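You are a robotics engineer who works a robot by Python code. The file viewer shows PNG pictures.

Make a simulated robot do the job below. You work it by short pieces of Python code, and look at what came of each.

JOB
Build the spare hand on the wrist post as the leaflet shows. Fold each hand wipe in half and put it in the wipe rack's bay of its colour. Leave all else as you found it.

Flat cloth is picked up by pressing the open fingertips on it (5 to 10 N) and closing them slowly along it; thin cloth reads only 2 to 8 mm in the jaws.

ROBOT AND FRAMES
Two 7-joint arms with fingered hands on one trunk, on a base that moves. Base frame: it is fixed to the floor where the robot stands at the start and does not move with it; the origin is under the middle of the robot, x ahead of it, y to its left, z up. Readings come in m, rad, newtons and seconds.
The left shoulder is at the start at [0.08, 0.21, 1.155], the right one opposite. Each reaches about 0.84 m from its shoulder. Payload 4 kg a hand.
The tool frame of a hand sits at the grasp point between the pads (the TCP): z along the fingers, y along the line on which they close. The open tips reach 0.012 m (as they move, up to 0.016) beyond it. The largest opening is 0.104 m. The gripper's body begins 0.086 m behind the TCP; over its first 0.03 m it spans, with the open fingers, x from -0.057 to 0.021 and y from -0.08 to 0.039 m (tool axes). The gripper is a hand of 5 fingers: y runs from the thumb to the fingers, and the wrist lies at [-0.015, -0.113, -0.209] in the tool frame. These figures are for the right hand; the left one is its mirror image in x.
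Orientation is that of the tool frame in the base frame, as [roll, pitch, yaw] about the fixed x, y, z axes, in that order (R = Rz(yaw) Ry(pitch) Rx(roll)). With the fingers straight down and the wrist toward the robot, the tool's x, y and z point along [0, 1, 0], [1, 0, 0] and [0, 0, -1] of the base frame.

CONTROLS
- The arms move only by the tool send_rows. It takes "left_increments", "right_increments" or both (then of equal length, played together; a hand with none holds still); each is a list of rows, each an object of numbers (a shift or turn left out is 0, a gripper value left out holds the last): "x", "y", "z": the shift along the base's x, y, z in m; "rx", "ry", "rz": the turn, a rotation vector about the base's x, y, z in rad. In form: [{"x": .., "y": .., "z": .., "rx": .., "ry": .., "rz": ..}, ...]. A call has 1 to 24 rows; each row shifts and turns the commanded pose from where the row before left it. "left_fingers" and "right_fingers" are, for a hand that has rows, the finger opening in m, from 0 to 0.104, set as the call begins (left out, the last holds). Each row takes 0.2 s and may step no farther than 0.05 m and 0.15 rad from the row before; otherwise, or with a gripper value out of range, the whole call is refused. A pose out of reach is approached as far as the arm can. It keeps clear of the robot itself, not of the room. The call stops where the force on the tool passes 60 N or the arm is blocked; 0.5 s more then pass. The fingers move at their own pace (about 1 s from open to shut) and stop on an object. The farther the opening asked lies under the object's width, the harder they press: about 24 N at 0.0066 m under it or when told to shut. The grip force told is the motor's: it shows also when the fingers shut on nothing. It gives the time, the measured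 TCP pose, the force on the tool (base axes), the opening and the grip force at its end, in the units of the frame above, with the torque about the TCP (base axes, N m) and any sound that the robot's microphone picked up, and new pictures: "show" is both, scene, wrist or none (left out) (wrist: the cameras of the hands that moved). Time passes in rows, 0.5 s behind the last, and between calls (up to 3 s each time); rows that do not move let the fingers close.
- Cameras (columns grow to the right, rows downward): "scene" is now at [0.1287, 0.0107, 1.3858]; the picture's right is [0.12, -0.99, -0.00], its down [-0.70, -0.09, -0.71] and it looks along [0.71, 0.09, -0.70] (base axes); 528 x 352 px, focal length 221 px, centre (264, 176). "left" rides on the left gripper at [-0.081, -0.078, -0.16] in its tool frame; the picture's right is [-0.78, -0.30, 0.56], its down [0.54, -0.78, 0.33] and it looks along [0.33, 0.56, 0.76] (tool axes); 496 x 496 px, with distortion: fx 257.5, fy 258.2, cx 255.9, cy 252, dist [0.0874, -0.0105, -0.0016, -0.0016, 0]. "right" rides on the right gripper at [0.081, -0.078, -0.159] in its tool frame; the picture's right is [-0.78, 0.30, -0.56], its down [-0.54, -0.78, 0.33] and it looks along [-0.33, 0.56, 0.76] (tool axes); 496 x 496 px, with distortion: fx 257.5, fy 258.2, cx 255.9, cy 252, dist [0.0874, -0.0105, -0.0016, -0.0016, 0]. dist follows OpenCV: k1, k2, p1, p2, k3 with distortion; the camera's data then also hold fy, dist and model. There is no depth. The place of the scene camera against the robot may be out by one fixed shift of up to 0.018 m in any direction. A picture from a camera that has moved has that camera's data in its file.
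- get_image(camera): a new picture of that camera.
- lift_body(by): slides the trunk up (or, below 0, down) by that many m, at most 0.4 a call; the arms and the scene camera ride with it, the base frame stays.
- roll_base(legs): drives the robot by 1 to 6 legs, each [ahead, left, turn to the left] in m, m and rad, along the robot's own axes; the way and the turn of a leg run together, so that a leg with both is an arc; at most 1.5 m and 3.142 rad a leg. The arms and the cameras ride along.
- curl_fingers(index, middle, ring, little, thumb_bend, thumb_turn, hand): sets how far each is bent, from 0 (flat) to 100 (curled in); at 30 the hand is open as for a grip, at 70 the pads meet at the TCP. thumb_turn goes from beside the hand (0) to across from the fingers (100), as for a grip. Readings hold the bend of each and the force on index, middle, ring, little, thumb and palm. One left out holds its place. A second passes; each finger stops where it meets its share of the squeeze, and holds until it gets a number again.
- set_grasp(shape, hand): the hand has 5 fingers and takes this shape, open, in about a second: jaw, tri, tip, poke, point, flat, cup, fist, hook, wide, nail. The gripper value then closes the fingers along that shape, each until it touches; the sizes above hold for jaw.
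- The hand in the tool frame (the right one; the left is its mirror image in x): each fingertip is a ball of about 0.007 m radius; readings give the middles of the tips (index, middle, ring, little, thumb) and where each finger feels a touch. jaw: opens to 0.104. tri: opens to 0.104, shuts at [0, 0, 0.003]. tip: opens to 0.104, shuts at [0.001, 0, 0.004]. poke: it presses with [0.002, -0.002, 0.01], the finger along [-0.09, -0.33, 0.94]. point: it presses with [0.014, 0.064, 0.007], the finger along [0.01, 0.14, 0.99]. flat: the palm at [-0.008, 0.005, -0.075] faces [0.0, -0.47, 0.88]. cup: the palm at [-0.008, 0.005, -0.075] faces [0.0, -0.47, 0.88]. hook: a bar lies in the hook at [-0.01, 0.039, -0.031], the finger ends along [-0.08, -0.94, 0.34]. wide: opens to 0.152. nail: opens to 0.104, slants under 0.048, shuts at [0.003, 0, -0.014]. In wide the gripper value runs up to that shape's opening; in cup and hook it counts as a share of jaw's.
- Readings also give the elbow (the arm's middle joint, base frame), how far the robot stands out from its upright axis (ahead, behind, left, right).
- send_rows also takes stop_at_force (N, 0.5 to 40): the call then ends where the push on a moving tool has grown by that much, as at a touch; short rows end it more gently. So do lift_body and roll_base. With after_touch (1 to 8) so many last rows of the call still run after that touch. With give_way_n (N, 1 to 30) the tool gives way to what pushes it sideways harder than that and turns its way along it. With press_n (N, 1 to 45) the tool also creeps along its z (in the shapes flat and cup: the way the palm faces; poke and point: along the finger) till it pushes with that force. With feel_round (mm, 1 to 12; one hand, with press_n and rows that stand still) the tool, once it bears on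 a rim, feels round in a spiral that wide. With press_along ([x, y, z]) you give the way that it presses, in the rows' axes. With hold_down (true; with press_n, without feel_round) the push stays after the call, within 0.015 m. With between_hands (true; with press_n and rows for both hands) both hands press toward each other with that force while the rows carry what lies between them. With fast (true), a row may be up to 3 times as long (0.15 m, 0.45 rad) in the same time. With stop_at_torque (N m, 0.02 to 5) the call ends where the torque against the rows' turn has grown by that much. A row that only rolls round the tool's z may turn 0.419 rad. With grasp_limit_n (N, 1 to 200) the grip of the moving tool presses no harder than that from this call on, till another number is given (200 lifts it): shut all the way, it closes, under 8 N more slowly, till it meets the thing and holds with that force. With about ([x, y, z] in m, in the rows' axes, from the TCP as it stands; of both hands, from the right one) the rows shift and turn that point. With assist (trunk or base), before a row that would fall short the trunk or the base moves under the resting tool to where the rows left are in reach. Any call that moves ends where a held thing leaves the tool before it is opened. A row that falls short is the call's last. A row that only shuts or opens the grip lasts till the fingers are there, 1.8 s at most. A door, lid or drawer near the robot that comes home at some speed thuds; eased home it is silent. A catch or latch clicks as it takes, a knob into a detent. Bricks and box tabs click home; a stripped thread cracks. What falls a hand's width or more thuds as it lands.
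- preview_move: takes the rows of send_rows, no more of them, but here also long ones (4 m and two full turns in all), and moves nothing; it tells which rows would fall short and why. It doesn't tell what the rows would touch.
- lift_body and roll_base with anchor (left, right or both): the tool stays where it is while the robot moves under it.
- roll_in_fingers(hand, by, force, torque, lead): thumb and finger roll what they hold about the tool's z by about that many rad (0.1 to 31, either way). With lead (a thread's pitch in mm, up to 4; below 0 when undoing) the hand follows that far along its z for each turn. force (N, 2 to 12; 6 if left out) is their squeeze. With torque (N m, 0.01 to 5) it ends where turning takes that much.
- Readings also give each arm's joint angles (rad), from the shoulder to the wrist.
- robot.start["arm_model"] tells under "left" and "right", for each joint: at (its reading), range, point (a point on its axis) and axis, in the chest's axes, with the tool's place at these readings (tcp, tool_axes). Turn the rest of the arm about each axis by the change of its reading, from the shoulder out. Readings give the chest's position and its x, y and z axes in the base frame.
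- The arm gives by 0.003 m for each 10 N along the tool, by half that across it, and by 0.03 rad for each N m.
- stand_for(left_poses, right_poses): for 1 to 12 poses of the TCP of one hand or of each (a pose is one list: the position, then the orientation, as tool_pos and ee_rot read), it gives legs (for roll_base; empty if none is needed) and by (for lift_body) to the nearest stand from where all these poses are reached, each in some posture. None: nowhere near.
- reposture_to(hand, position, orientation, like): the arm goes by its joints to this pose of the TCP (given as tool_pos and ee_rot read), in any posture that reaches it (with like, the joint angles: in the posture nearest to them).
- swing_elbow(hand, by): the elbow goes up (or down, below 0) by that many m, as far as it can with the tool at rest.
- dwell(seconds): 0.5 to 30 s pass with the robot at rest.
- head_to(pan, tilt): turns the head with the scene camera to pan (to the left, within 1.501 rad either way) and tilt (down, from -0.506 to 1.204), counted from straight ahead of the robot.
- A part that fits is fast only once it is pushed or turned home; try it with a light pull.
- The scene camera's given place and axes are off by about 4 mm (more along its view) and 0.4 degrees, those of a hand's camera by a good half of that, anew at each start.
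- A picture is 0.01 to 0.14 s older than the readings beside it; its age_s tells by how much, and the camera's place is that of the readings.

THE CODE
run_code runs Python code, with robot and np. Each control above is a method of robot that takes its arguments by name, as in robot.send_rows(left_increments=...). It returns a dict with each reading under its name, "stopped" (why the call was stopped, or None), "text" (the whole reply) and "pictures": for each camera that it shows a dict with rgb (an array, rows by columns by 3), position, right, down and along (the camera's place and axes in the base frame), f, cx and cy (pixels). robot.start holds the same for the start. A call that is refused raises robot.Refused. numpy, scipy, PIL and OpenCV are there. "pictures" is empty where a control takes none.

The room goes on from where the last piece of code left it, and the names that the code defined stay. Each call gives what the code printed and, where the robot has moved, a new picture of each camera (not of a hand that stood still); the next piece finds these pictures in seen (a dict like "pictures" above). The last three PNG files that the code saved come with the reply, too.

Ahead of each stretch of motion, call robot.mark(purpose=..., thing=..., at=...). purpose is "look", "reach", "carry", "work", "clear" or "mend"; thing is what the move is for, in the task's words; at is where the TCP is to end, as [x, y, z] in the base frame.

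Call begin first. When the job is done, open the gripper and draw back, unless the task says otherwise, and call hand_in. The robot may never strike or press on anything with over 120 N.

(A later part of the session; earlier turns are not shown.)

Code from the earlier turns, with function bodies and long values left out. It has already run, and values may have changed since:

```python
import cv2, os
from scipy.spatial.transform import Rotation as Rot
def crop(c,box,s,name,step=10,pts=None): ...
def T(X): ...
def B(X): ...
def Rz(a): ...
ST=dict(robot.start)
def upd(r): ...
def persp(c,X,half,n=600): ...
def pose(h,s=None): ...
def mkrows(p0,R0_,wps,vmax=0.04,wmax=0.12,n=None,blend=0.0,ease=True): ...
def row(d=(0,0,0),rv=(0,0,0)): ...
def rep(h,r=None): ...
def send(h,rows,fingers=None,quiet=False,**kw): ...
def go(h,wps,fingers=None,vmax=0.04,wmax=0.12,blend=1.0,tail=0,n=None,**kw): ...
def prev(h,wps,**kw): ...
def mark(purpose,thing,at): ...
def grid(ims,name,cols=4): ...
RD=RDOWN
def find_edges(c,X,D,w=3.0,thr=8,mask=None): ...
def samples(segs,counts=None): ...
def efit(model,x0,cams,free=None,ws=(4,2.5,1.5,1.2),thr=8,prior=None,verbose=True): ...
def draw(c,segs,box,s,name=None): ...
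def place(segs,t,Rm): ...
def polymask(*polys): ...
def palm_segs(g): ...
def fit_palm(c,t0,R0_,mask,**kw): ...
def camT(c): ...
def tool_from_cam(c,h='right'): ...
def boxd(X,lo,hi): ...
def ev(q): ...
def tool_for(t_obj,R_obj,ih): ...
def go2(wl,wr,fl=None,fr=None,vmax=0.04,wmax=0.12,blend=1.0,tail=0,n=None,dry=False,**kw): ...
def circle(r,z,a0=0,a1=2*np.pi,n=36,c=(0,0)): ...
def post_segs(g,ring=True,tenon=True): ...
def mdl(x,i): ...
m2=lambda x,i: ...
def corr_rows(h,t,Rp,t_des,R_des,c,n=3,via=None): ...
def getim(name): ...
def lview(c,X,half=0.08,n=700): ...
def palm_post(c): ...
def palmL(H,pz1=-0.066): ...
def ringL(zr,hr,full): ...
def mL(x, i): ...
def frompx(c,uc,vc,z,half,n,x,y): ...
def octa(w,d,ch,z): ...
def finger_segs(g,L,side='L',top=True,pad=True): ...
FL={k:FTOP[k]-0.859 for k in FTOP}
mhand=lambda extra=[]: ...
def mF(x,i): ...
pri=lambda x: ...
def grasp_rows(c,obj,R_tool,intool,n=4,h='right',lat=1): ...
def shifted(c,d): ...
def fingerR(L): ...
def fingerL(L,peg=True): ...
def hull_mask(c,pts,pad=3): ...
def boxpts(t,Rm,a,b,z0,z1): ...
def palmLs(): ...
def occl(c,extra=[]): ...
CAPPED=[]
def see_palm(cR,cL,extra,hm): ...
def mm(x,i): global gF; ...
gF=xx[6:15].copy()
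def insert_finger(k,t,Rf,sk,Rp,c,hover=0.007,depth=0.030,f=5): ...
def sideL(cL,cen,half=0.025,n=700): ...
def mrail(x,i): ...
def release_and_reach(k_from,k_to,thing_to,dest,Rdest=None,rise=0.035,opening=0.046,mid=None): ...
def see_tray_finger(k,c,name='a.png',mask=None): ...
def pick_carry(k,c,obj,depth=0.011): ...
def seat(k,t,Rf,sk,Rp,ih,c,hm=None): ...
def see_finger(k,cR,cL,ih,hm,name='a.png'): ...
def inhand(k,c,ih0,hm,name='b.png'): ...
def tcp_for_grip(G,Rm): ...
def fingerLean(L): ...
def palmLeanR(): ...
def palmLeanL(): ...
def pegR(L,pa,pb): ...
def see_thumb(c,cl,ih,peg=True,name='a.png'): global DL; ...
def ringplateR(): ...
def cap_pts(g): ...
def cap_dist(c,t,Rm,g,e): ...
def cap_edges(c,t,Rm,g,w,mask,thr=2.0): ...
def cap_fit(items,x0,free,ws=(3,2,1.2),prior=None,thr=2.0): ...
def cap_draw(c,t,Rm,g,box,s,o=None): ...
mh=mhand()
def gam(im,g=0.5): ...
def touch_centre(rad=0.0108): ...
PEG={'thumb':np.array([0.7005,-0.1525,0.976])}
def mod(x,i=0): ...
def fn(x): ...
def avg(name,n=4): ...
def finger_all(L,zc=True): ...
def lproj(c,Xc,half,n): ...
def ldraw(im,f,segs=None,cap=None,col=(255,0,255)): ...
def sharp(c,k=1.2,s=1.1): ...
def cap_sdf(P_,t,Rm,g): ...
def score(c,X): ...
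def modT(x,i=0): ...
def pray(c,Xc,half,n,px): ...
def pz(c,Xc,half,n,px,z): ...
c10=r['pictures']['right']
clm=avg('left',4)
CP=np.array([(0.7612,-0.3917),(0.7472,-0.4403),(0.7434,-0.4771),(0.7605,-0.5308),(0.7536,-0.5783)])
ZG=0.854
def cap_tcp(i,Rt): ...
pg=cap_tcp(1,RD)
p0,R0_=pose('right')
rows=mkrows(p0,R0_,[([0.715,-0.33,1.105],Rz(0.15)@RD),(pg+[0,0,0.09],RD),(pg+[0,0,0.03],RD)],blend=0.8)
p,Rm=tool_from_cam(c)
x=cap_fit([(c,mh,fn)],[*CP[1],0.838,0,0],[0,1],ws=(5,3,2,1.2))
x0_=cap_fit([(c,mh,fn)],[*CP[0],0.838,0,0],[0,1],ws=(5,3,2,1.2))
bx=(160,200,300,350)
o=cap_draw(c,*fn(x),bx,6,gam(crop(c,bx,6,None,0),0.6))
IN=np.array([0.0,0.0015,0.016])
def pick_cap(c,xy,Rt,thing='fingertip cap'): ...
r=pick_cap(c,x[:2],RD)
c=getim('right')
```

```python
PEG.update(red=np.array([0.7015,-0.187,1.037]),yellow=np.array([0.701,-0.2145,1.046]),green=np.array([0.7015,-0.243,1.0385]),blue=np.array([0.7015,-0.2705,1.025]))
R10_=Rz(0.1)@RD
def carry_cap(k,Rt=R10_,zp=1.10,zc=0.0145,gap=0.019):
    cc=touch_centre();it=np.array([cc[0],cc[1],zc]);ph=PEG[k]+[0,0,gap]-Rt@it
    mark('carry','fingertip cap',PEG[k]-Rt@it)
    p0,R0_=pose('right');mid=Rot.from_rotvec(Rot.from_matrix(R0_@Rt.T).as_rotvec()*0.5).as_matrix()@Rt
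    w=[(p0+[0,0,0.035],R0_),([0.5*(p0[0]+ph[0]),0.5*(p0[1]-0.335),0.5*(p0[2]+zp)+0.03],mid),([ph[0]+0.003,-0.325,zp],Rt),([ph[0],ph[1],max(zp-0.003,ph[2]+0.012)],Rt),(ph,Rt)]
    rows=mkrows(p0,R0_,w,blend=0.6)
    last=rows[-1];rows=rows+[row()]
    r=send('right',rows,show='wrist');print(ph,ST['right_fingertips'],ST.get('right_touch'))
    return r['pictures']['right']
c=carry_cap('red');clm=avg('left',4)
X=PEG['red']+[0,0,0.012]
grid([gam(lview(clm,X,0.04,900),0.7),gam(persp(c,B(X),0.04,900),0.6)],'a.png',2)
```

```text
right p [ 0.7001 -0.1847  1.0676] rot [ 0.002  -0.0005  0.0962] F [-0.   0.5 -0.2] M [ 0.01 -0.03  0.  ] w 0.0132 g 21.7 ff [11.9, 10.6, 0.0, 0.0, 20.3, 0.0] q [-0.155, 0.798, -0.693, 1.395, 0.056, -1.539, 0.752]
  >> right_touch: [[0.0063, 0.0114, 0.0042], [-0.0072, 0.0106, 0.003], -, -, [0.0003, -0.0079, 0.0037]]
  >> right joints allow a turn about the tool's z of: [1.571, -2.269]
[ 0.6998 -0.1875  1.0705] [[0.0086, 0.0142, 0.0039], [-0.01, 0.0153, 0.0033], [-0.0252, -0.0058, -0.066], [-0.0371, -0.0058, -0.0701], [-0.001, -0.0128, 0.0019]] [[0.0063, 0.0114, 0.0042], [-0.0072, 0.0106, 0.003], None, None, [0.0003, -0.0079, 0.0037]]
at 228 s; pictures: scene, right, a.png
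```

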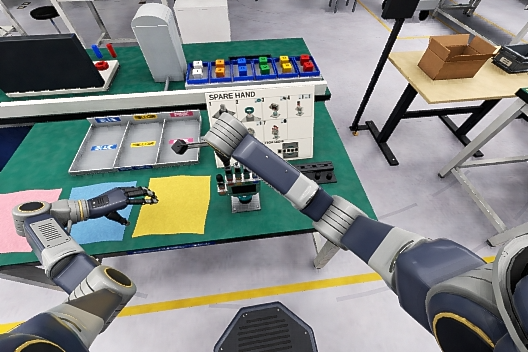

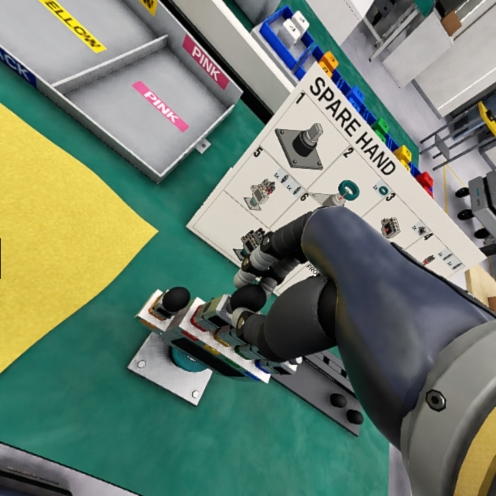

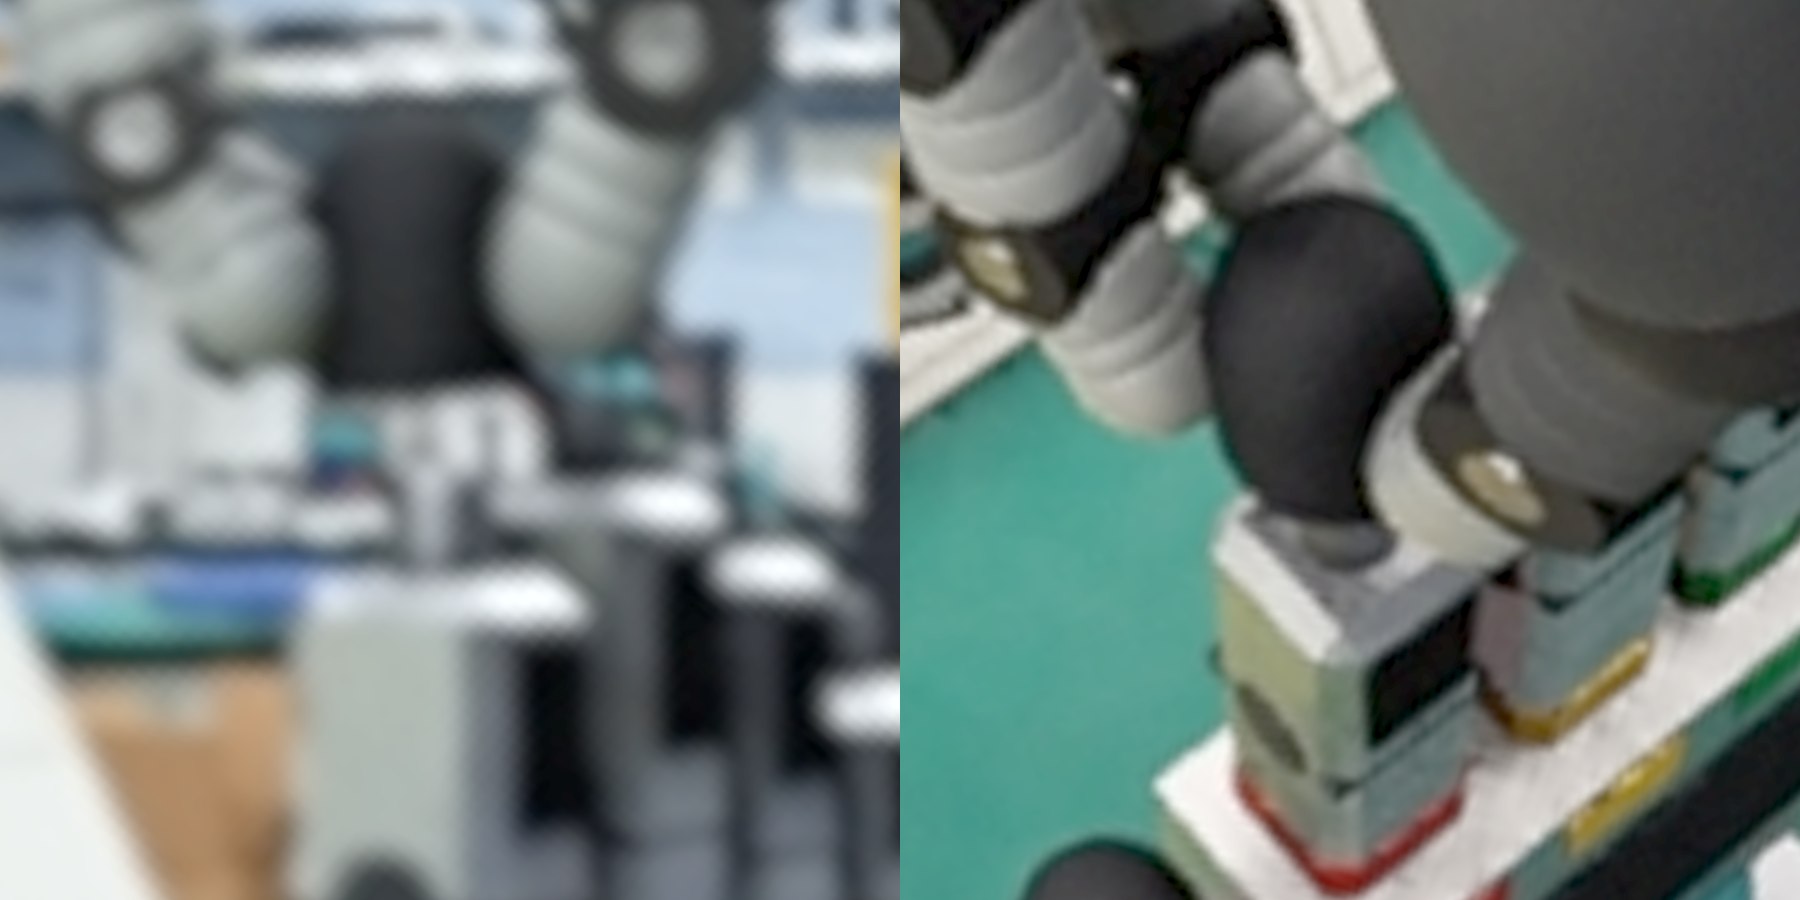

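```python
mkcap=polymask([(226,345),(228,314),(234,308),(242,307),(250,311),(258,313),(268,305),(300,300),(300,345)])
def top_segs(L):
    w,d,ch,ct,hb,eb,rp,hp,rp2=gF
    O=octa(w,d,ch,-ct);Bt=octa(w,d,ch,-L+hb)
    return [(O[4],O[5]),(O[5],O[6]),(O[6],O[7]),(O[4],Bt[4]),(O[5],Bt[5]),(O[6],Bt[6])]
def see_cap(c,k,gap,show=True):
    p,Rm=tool_from_cam(c);cc=touch_centre();t0=p+Rm@np.array([cc[0],cc[1],0.0145])
    x=cap_fit([(c,mkcap,fn)],[*t0,0,0],[0,1]);x2=cap_fit([(c,mkcap,fn)],x,[0,1,3,4],prior=lambda x:np.array(x[3:5])/0.05*0.5)
    print('touch',t0,'fit',x[:3],'with tilt',x2,'in tool',Rm.T@(x2[:3]-p))
    z=t0[2]-gap;L=FL[k]
    mk=polymask([(226,345),(228,314),(229,300),(232,290),(240,283),(270,283),(300,300),(300,345)])
    md=lambda y,i=0: place(top_segs(L),y[:3],Rz(y[3]))
    y=efit(md,[PEG[k][0],PEG[k][1],z,0.0],[(c,mk)],free=[0,1]);print('finger',y,'diff',y[:2]-x2[:2])
    bx=(190,270,280,350)
    o=draw(c,place(finger_all(L),y[:3],Rz(y[3])),bx,10);o=cap_draw(c,*fn(x2),bx,10,o)
    grid([gam(o,0.7),gam(crop(c,bx,10,None,10),0.7)],'b.png',2)
    return x2,y
xc,yf=see_cap(c,'red',0.0166)
```

```text
n 69 med 0.26
n 71 med 0.18
touch [ 0.7037 -0.1852  1.0544] fit [ 0.7026 -0.1857  1.0544] with tilt [ 0.7016 -0.1858  1.0544 -0.0091  0.0769] in tool [-0.0003  0.0006  0.0145]
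n 110 med 0.121 inl 0.88
finger [ 0.7008 -0.1868  1.0378  0.    ] diff [-0.0009 -0.001 ]
at 228 s; pictures: b.png
```

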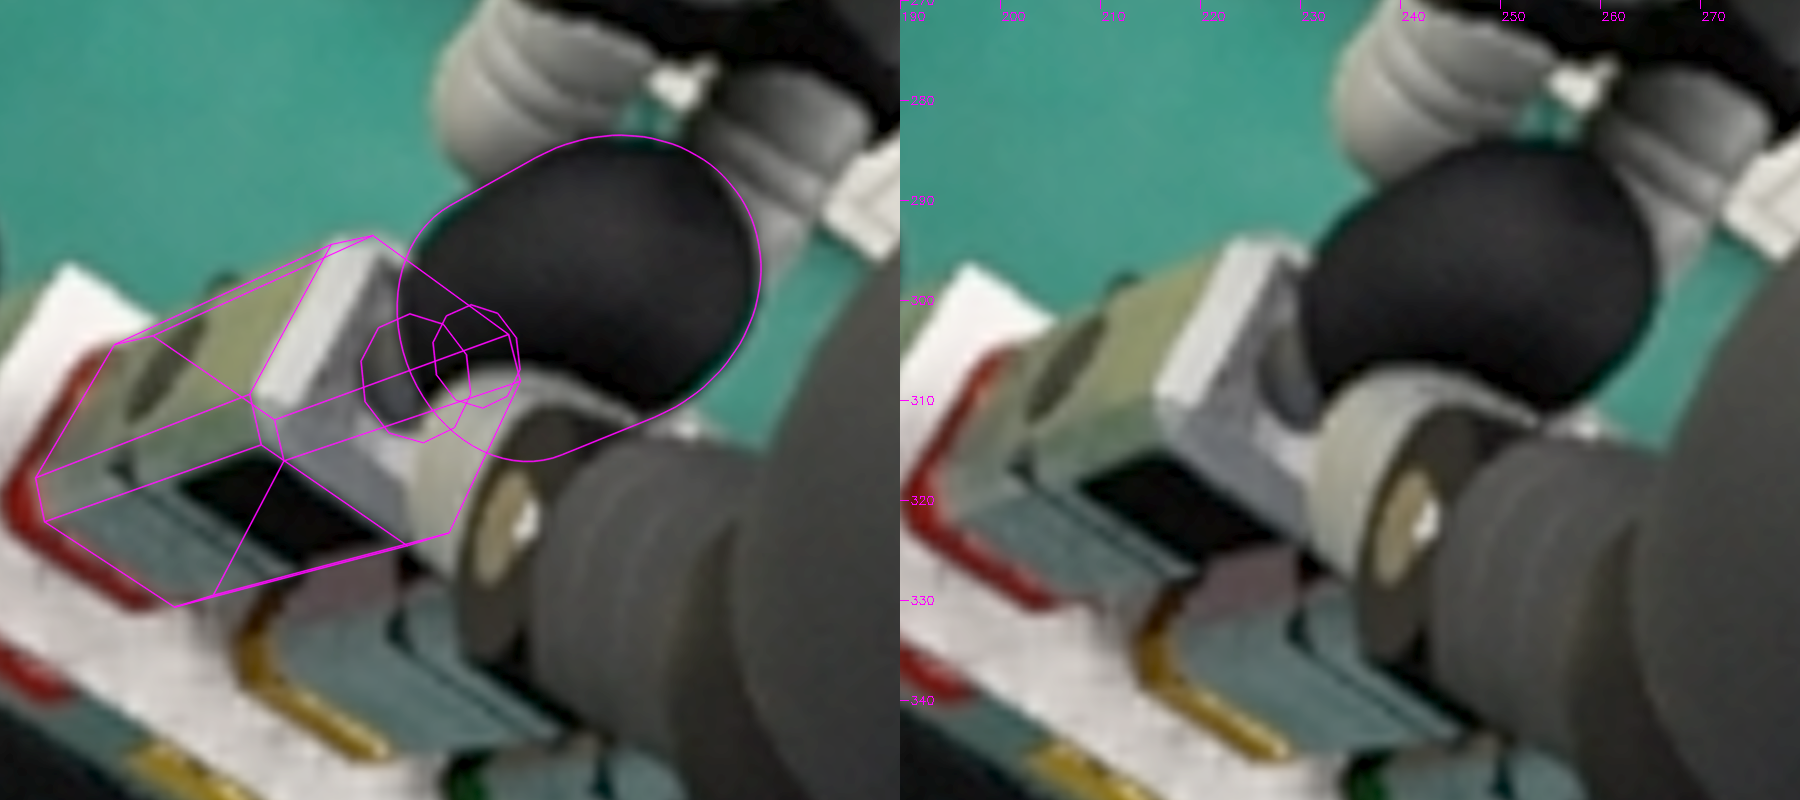

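```python
def put_cap(c,xc,d,gap,lean=(0,0),press=20):
    p,Rm=tool_from_cam(c);dR=Rot.from_rotvec([-lean[0],-lean[1],0]).as_matrix()
    pd=xc[:3]+[d[0],d[1],-max(0.001,gap-0.0135)]+dR@(p-xc[:3])
    p0,_=pose('right')
    rows=mkrows(p,Rm,[(pd,dR@Rm)],n=1,ease=False)
    r=send('right',rows+[row((0,0,-0.003))]*7,stop_at_force=5)
    p1,_=pose('right');went=p0[2]-p1[2]+(pd[2]-p[2]+max(0.001,gap-0.0135));print('went',went,'gap left',gap-went)
    if gap-went<0.0062:
        mark('work','fingertip cap',p1-[0,0,gap-went])
        r=send('right',[row()]*5,press_n=press,press_along=[0,0,-1]);p2,_=pose('right');print('pressed',p2-p1,ST['right_fingertips'])
    return r
r=put_cap(c,xc,(-0.0014,-0.001),0.0166,lean=(0,0.05))
c=getim('right');clm=avg('left',4);X=PEG['red']
grid([gam(lview(clm,X,0.04,900),0.7),gam(persp(c,B(X),0.04,900),0.6)],'a.png',2)
```

```text
right p [ 0.6991 -0.1882  1.0615] rot [-0.0056 -0.0489  0.0984] F [-0.2  0.1  0.6] M [-0.02 -0.05  0.01] w 0.0138 g 21.9 ff [15.4, 12.1, 0.0, 0.0, 21.6, 0.1] q [-0.143, 0.754, -0.717, 1.428, 0.0, -1.506, 0.766]
  STOPPED: stopped in row 5 (right hand): the force on the tool changed by as much as was asked; the commanded pose now lies on the row's line, as far along as the tool got
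  >> right_touch: [[0.0049, 0.0114, 0.0041], [-0.007, 0.0114, 0.0028], -, -, [-0.0003, -0.0085, 0.0025]]
  >> right joints allow a turn about the tool's z of: [1.745, -2.443]
  >> stopped in row 5 (right hand): the force on the tool changed by as much as was asked; the commanded pose now lies on the row's line, as far along as the tool got
went 0.0060466432590401496 gap left 0.01055335674095985
at 229 s; pictures: scene, right, a.png
```

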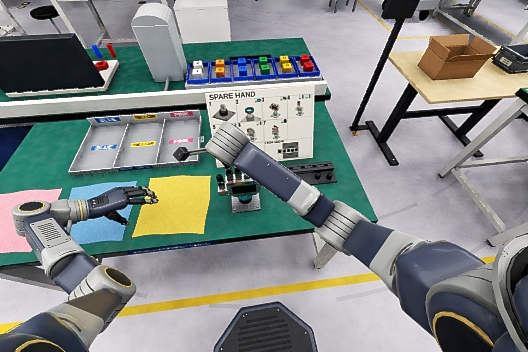

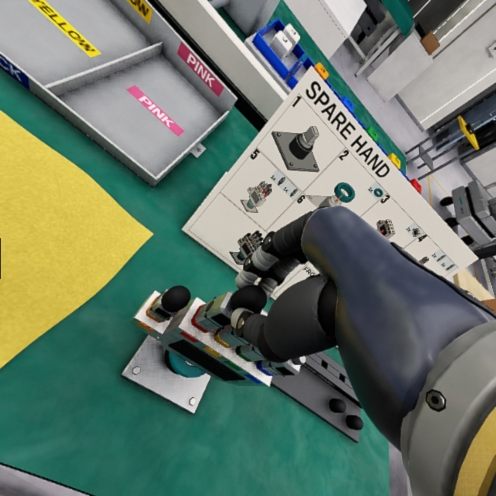

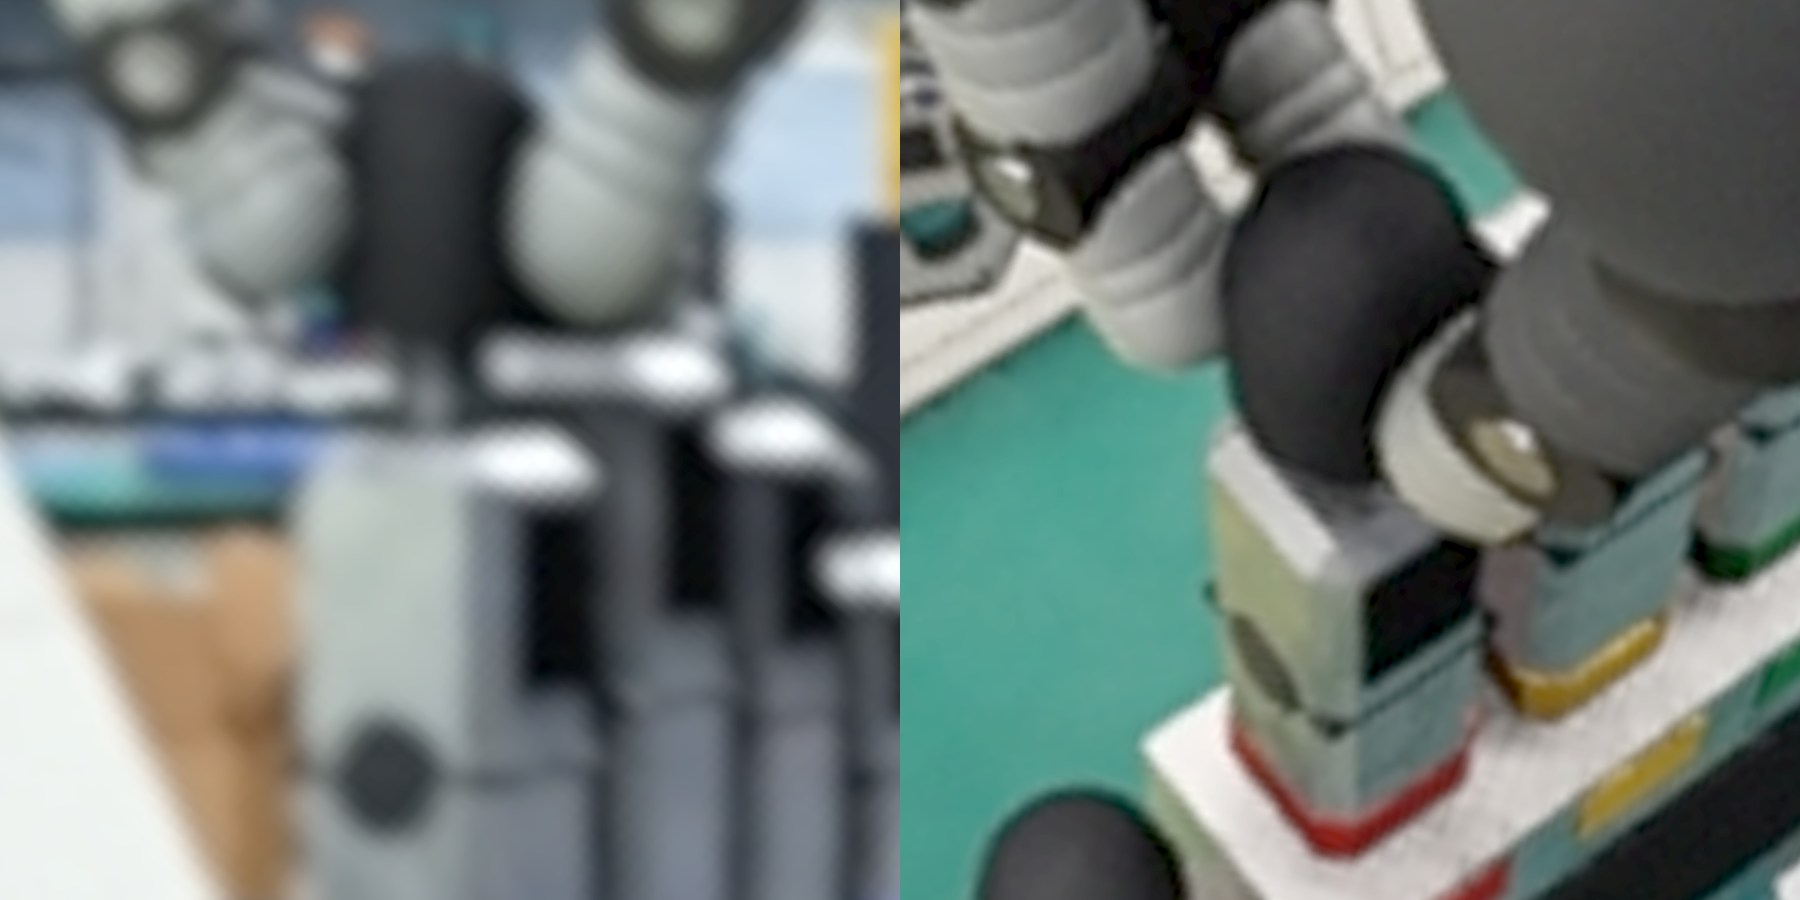

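```python
for gp in (0.0083,0.0100):
    xc,yf=see_cap(c,'red',gp)
print(ST['right_contact_force'],ST['right_moment'])
```

```text
n 59 med 0.21
n 63 med 0.18
touch [ 0.7026 -0.1869  1.0489] fit [ 0.7008 -0.1866  1.0489] with tilt [ 0.7004 -0.1864  1.0489  0.0176  0.0232] in tool [-0.0003  0.0002  0.0144]
n 91 med 0.2 inl 0.89
finger [ 0.7007 -0.1869  1.0406  0.    ] diff [ 0.0003 -0.0005]
n 59 med 0.21
n 63 med 0.18
touch [ 0.7026 -0.1869  1.0489] fit [ 0.7008 -0.1866  1.0489] with tilt [ 0.7004 -0.1864  1.0489  0.0176  0.0232] in tool [-0.0003  0.0002  0.0144]
n 90 med 0.209 inl 0.92
finger [ 0.7015 -0.1875  1.0389  0.    ] diff [ 0.0011 -0.0011]
[-0.2, 0.1, 0.6] [-0.01, -0.05, 0.01]
at 229 s; pictures: b.png
```

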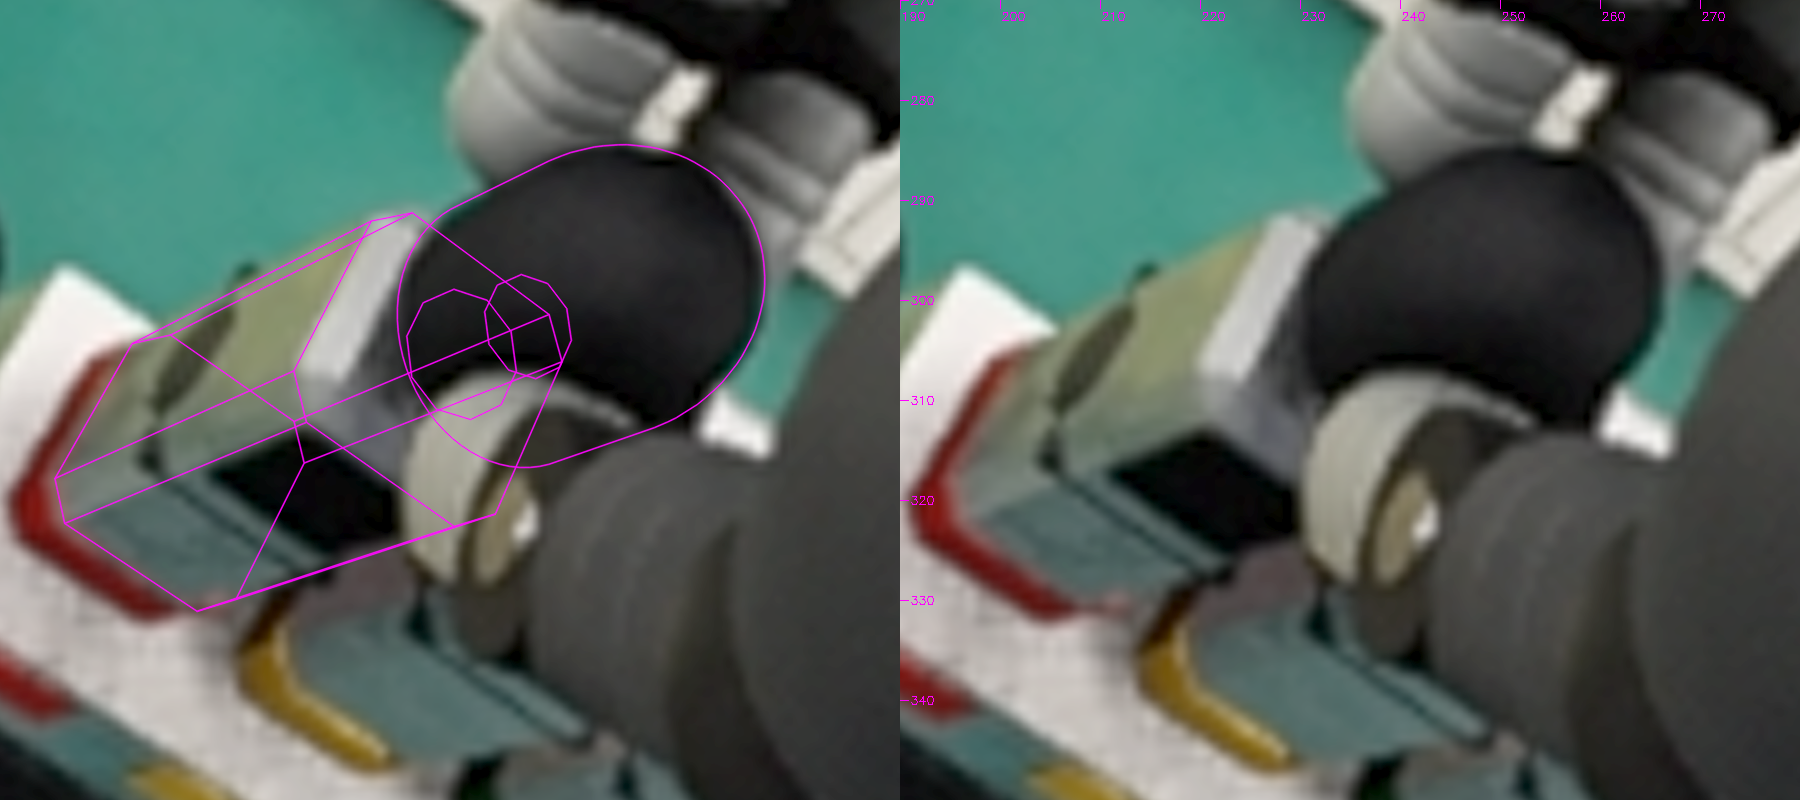

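```python
p1,_=pose('right')
mark('work','fingertip cap',p1-[0,0,0.009])
r=send('right',[row()]*4,press_n=20,press_along=[0,0,-1],feel_round=2.5);p2,_=pose('right');print('pressed',p2-p1,ST['right_fingertips'])
c=getim('right');clm=avg('left',4);X=PEG['red']
grid([gam(lview(clm,X,0.04,900),0.7),gam(persp(c,B(X),0.04,900),0.6)],'a.png',2)
```

```text
right p [ 0.699  -0.1818  1.0517] rot [ 0.0012 -0.0646  0.0992] F [-0.8 -1.2  4.5] M [ 0.01 -0.01 -0.02] w 0.0126 g 21.8 ff [11.7, 12.0, 0.0, 0.0, 20.2, 0.0] q [-0.157, 0.726, -0.712, 1.412, -0.031, -1.459, 0.777]
  STOPPED: stopped in row 4 (right hand): it sank and bears again, or is held from two sides; the commanded pose is now the measured one
  >> right_touch: [[0.0068, 0.0113, 0.0041], [-0.0061, 0.0122, 0.0036], -, -, [-0.0005, -0.0081, 0.0037]]
  >> right joints allow a turn about the tool's z of: [1.745, -2.269]
  >> the right tool went since the first touch: [0.0005, 0.0048, -0.0073]
  >> heard: snap
  >> stopped in row 4 (right hand): it sank and bears again, or is held from two sides; the commanded pose is now the measured one
pressed [-0.0001  0.0064 -0.0098] [[0.0107, 0.0145, 0.0036], [-0.0086, 0.0158, 0.0032], [-0.0253, -0.0037, -0.0662], [-0.0371, -0.0058, -0.0701], [-0.0002, -0.0131, 0.002]]
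at 242 s; pictures: scene, right, a.png
```

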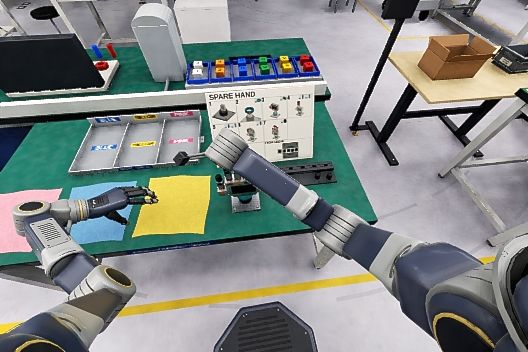

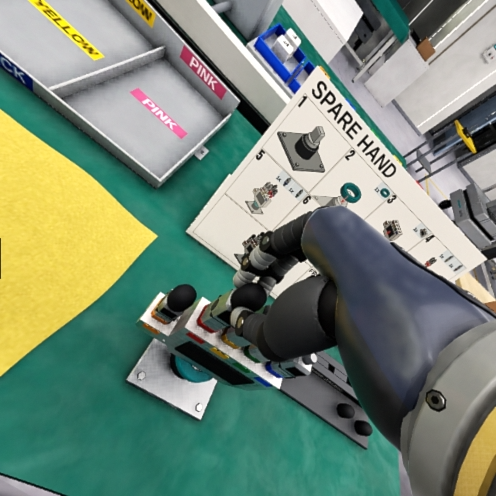

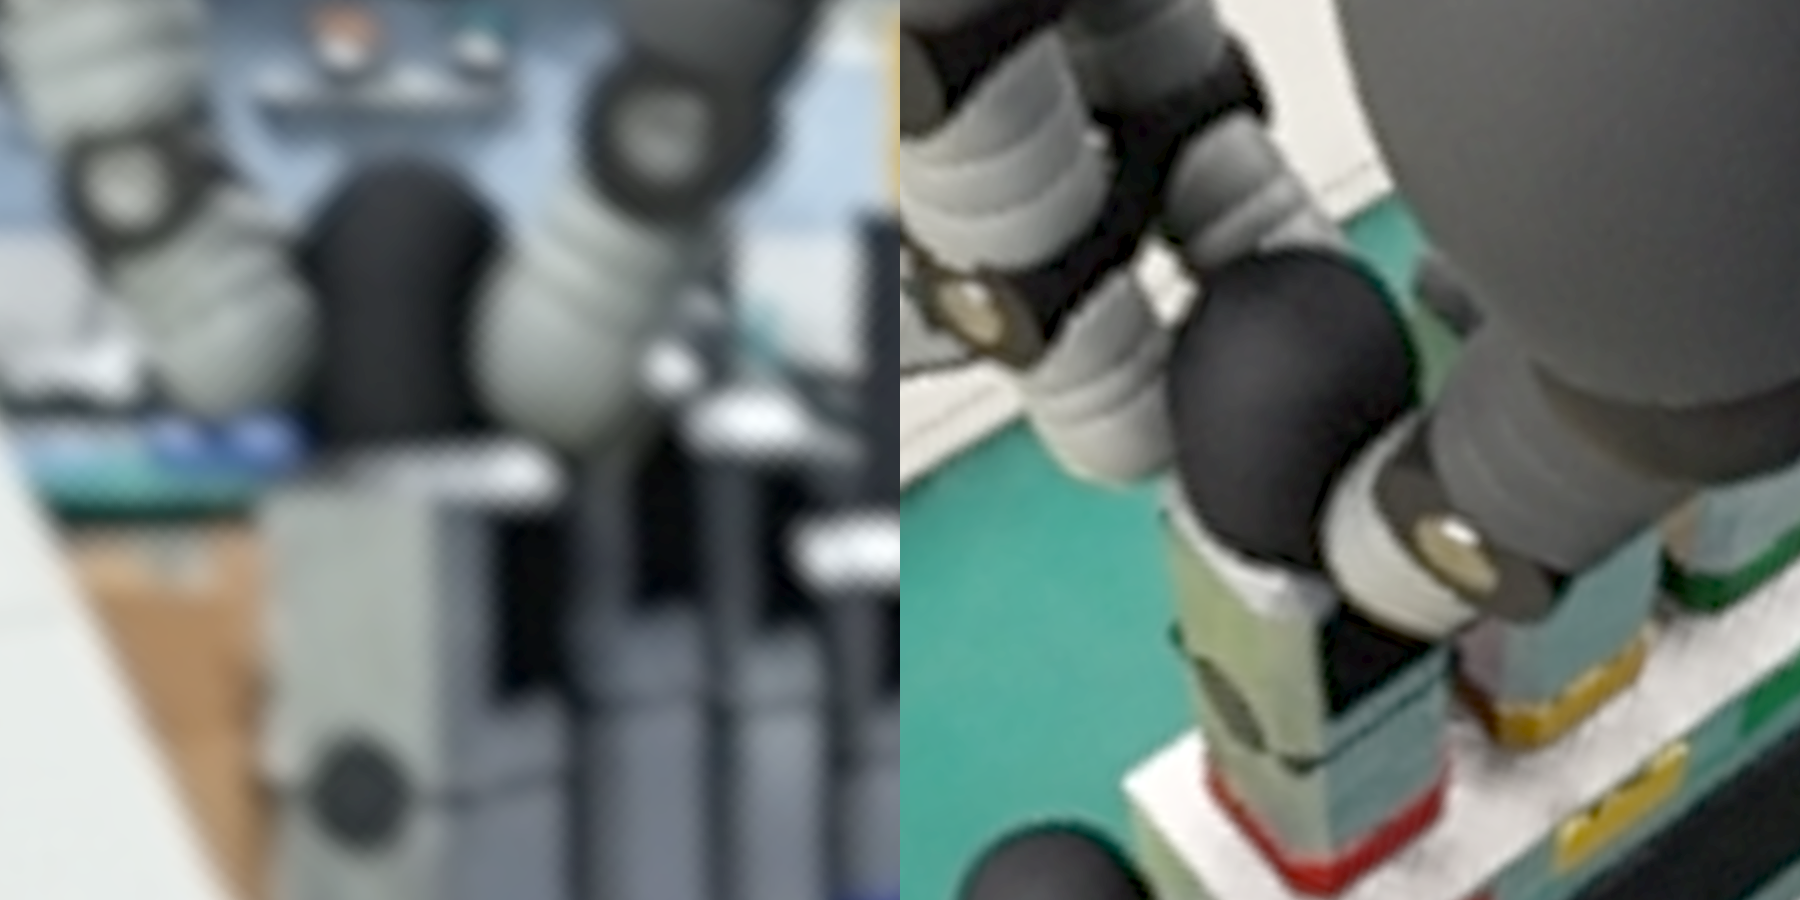

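```python
CAPPED.append('red')
RY=Rz(1.25)@RD
def leave_and_reach(i,Rt,back=(0,0),opening=0.030,zp=1.10,dry=False):
    p0,R0_=pose('right');Fz=max(0,T(ST['right_contact_force'])[2])
    pg=np.r_[CP[i],0.838]-Rt@IN
    half=Rot.from_rotvec(Rot.from_matrix(Rt@RD.T).as_rotvec()*0.35).as_matrix()@RD
    def path(p0,R0_): return [([p0[0],p0[1],max(zp,p0[2]+0.04)],R0_),([0.715,-0.335,max(zp,p0[2]+0.04)],half),(pg+[0,0,0.085],Rt),(pg+[0,0,0.03],Rt)]
    if dry: return prev('right',path(p0,R0_)+[(pg,Rt)],blend=0.6,wmax=0.14)
    mark('clear','fingertip cap',[p0[0],p0[1],zp])
    if Fz>3 or np.hypot(*back)>0.001: send('right',[row((back[0],back[1],Fz/2200))],quiet=False)
    send('right',[row()]*2,fingers=opening,quiet=True)
    mark('reach','fingertip cap',pg)
    p0,R0_=pose('right')
    r=send('right',mkrows(p0,R0_,path(p0,R0_),blend=0.6,wmax=0.14),show='wrist')
    return r['pictures']['right']
_=leave_and_reach(0,RY,dry=True)
```

```text
14 rows: every row is in reach
right fingertips at the last pose, as now bent (base frame): [[0.807, -0.25, 0.847], [0.826, -0.252, 0.848], [0.839, -0.274, 0.917], [0.85, -0.277, 0.921], [0.812, -0.279, 0.849]]
at 242 s; pictures: scene
```

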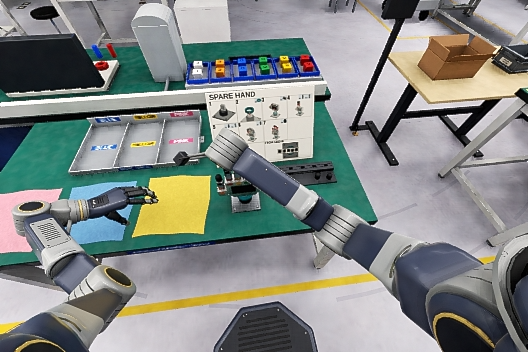

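```python
c=leave_and_reach(0,RY,back=(0.0,-0.005))
def look_cap(c,i):
    p,Rm=tool_from_cam(c)
    x=cap_fit([(c,mh,fn)],[*CP[i],0.838,0,0],[0,1],ws=(5,3,2,1.2));print(x,p,Rm.T@(x[:3]-p))
    bx=(160,220,300,370)
    return x,cap_draw(c,*fn(x),bx,6,gam(crop(c,bx,6,None,0),0.6))
x,o=look_cap(c,0);clm=avg('left',3)
grid([o,cv2.resize(gam(lview(clm,[0.70,-0.2,1.0],0.09,900),0.7),(840,900))],'a.png',2)
```

```text
right p [ 0.6988 -0.1867  1.0523] rot [ 0.0012 -0.0646  0.0992] F [-0.1 -0.4  2.4] M [ 0.02 -0.01  0.02] w 0.0129 g 22.1 ff [12.0, 11.7, 0.0, 0.1, 19.7, 0.1] q [-0.143, 0.717, -0.712, 1.429, -0.031, -1.464, 0.766]
  >> right_touch: [[0.0069, 0.0106, 0.0042], [-0.0055, 0.0125, 0.003], -, -, [-0.0002, -0.0073, 0.003]]
  >> right joints allow a turn about the tool's z of: [1.745, -2.443]
right p [ 0.7603 -0.3932  0.8834] rot [0.0048 0.0043 1.2522] F [ 0.4 -0.3  0.4] M [-0.01  0.04  0.01] w 0.0291 g 0.1 ff [0.0, 0.0, 0.0, 0.0, 0.0, 0.0] q [0.269, 0.852, -0.517, 0.532, 1.056, -1.18, -1.445]
  >> right joints allow a turn about the tool's z of: [2.793, -0.175]
n 76 med 0.18
[ 0.7616 -0.3945  0.838   0.      0.    ] [ 0.7614 -0.394   0.8829] [-0.0006 -0.0004  0.0449]
at 248 s; pictures: scene, right, a.png
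```

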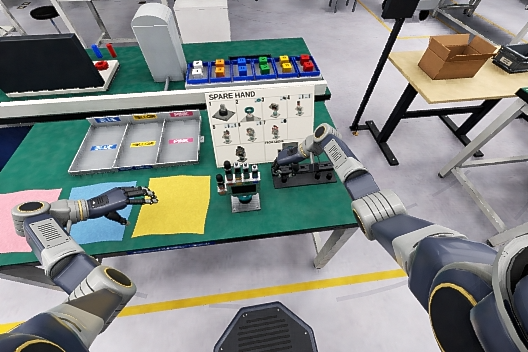

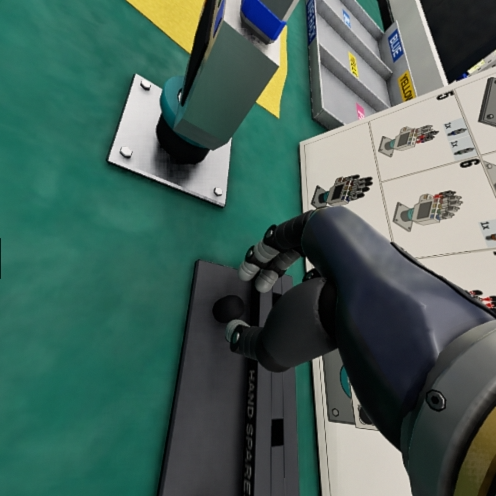

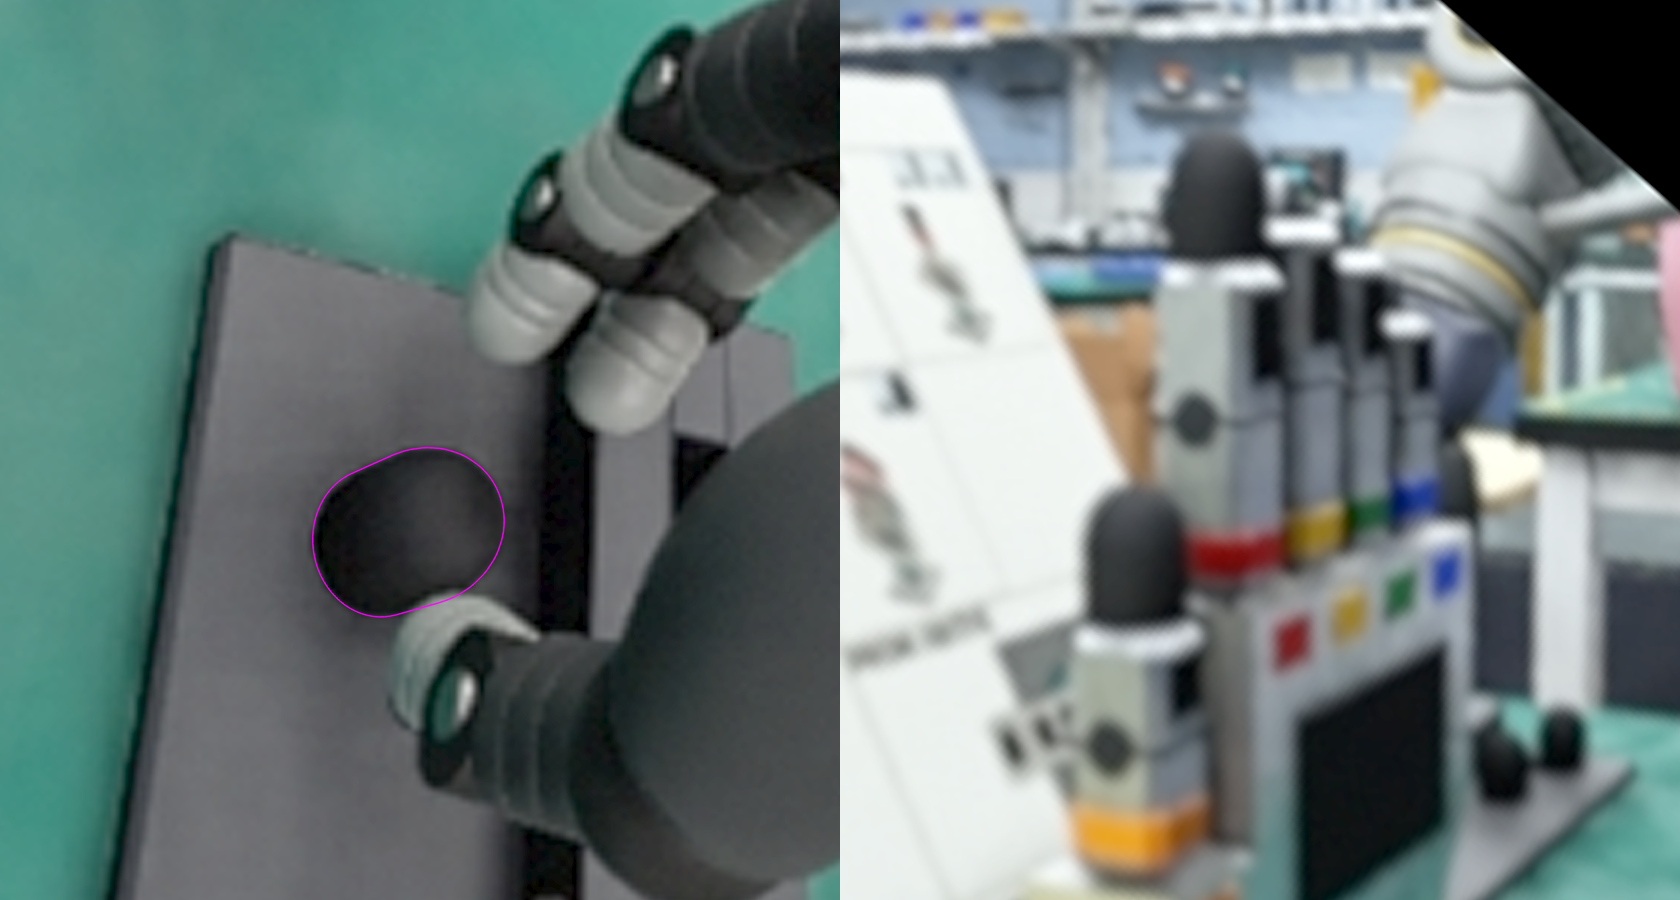

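```python
r=pick_cap(c,x[:2],RY)
PEG.update(yellow=np.array([0.7008,-0.2149,1.047]),green=np.array([0.7008,-0.243,1.0385]),blue=np.array([0.7008,-0.271,1.025]))
RP=Rot.from_rotvec([0,-0.04,0]).as_matrix()@Rz(0.08)@RD
assert ST['right_gripper_width']>0.010
c=carry_cap('yellow',RP,zp=1.10);clm=avg('left',4)
X=PEG['yellow']+[0,0,0.012]
grid([gam(lview(clm,X,0.04,900),0.7),gam(persp(c,B(X),0.04,900),0.6)],'a.png',2)
xc,yf=see_cap(c,'yellow',0.018)
```

```text
right p [ 0.7617 -0.3954  0.8538] rot [-0.0021 -0.0007  1.2502] F [0.5 0.1 0.7] M [-0.   -0.01 -0.04] w 0.0291 g 0.1 ff [0.1, 0.0, 0.0, 0.0, 0.0, 0.1] q [0.225, 0.876, -0.483, 0.372, 1.091, -1.103, -1.559]
  >> right joints allow a turn about the tool's z of: [2.618, 0.0]
right p [ 0.7608 -0.3932  0.8538] rot [-0.0021 -0.0007  1.2502] F [-0.2 -0.4 -0.6] M [-0.01  0.02  0.01] w 0.0147 g 18.7 ff [6.6, 8.4, 0.1, 0.0, 15.1, 0.1] q [0.225, 0.873, -0.485, 0.38, 1.087, -1.103, -1.553]
  >> right_touch: [[0.0056, 0.009, 0.0046], [-0.0064, 0.0114, 0.0027], -, -, [0.0003, -0.0089, 0.0036]]
  >> right joints allow a turn about the tool's z of: [2.618, -0.175]
[[0.0092, 0.0131, 0.0036], [-0.0085, 0.0147, 0.0023], [-0.0242, -0.0073, -0.0633], [-0.0356, -0.0071, -0.0689], [0.0001, -0.0141, 0.0025]] [[0.0056, 0.009, 0.0046], [-0.0064, 0.0114, 0.0027], None, None, [0.0003, -0.0089, 0.0036]]
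right p [ 0.6988 -0.2145  1.0815] rot [-0.0003 -0.0426  0.0792] F [1.3 1.2 0.3] M [ 0.    0.01 -0.01] w 0.0141 g 22.5 ff [9.6, 13.0, 0.1, 0.0, 19.8, 0.0] q [-0.105, 0.737, -0.658, 1.515, 0.003, -1.571, 0.695]
  >> right_touch: [[0.0048, 0.0104, 0.0039], [-0.0073, 0.0108, 0.0028], -, -, [0.0005, -0.0086, 0.0025]]
  >> right joints allow a turn about the tool's z of: [1.92, -2.443]
[ 0.6985 -0.2128  1.0804] [[0.0082, 0.0126, 0.0037], [-0.0085, 0.0147, 0.0023], [-0.0247, -0.0036, -0.0653], [-0.0373, -0.0051, -0.0698], [0.0001, -0.0141, 0.0025]] [[0.0048, 0.0104, 0.0039], [-0.0073, 0.0108, 0.0028], None, None, [0.0005, -0.0086, 0.0025]]
n 63 med 0.2
n 65 med 0.16
touch [ 0.701  -0.2148  1.0667] fit [ 0.698  -0.2135  1.0667] with tilt [ 0.698  -0.2139  1.0667 -0.035  -0.001 ] in tool [-0.0005 -0.0011  0.0144]
n 86 med 0.25 inl 0.78
finger [ 0.6998 -0.2133  1.0487  0.    ] diff [0.0018 0.0006]
at 255 s; pictures: scene, right, a.png, b.png
```

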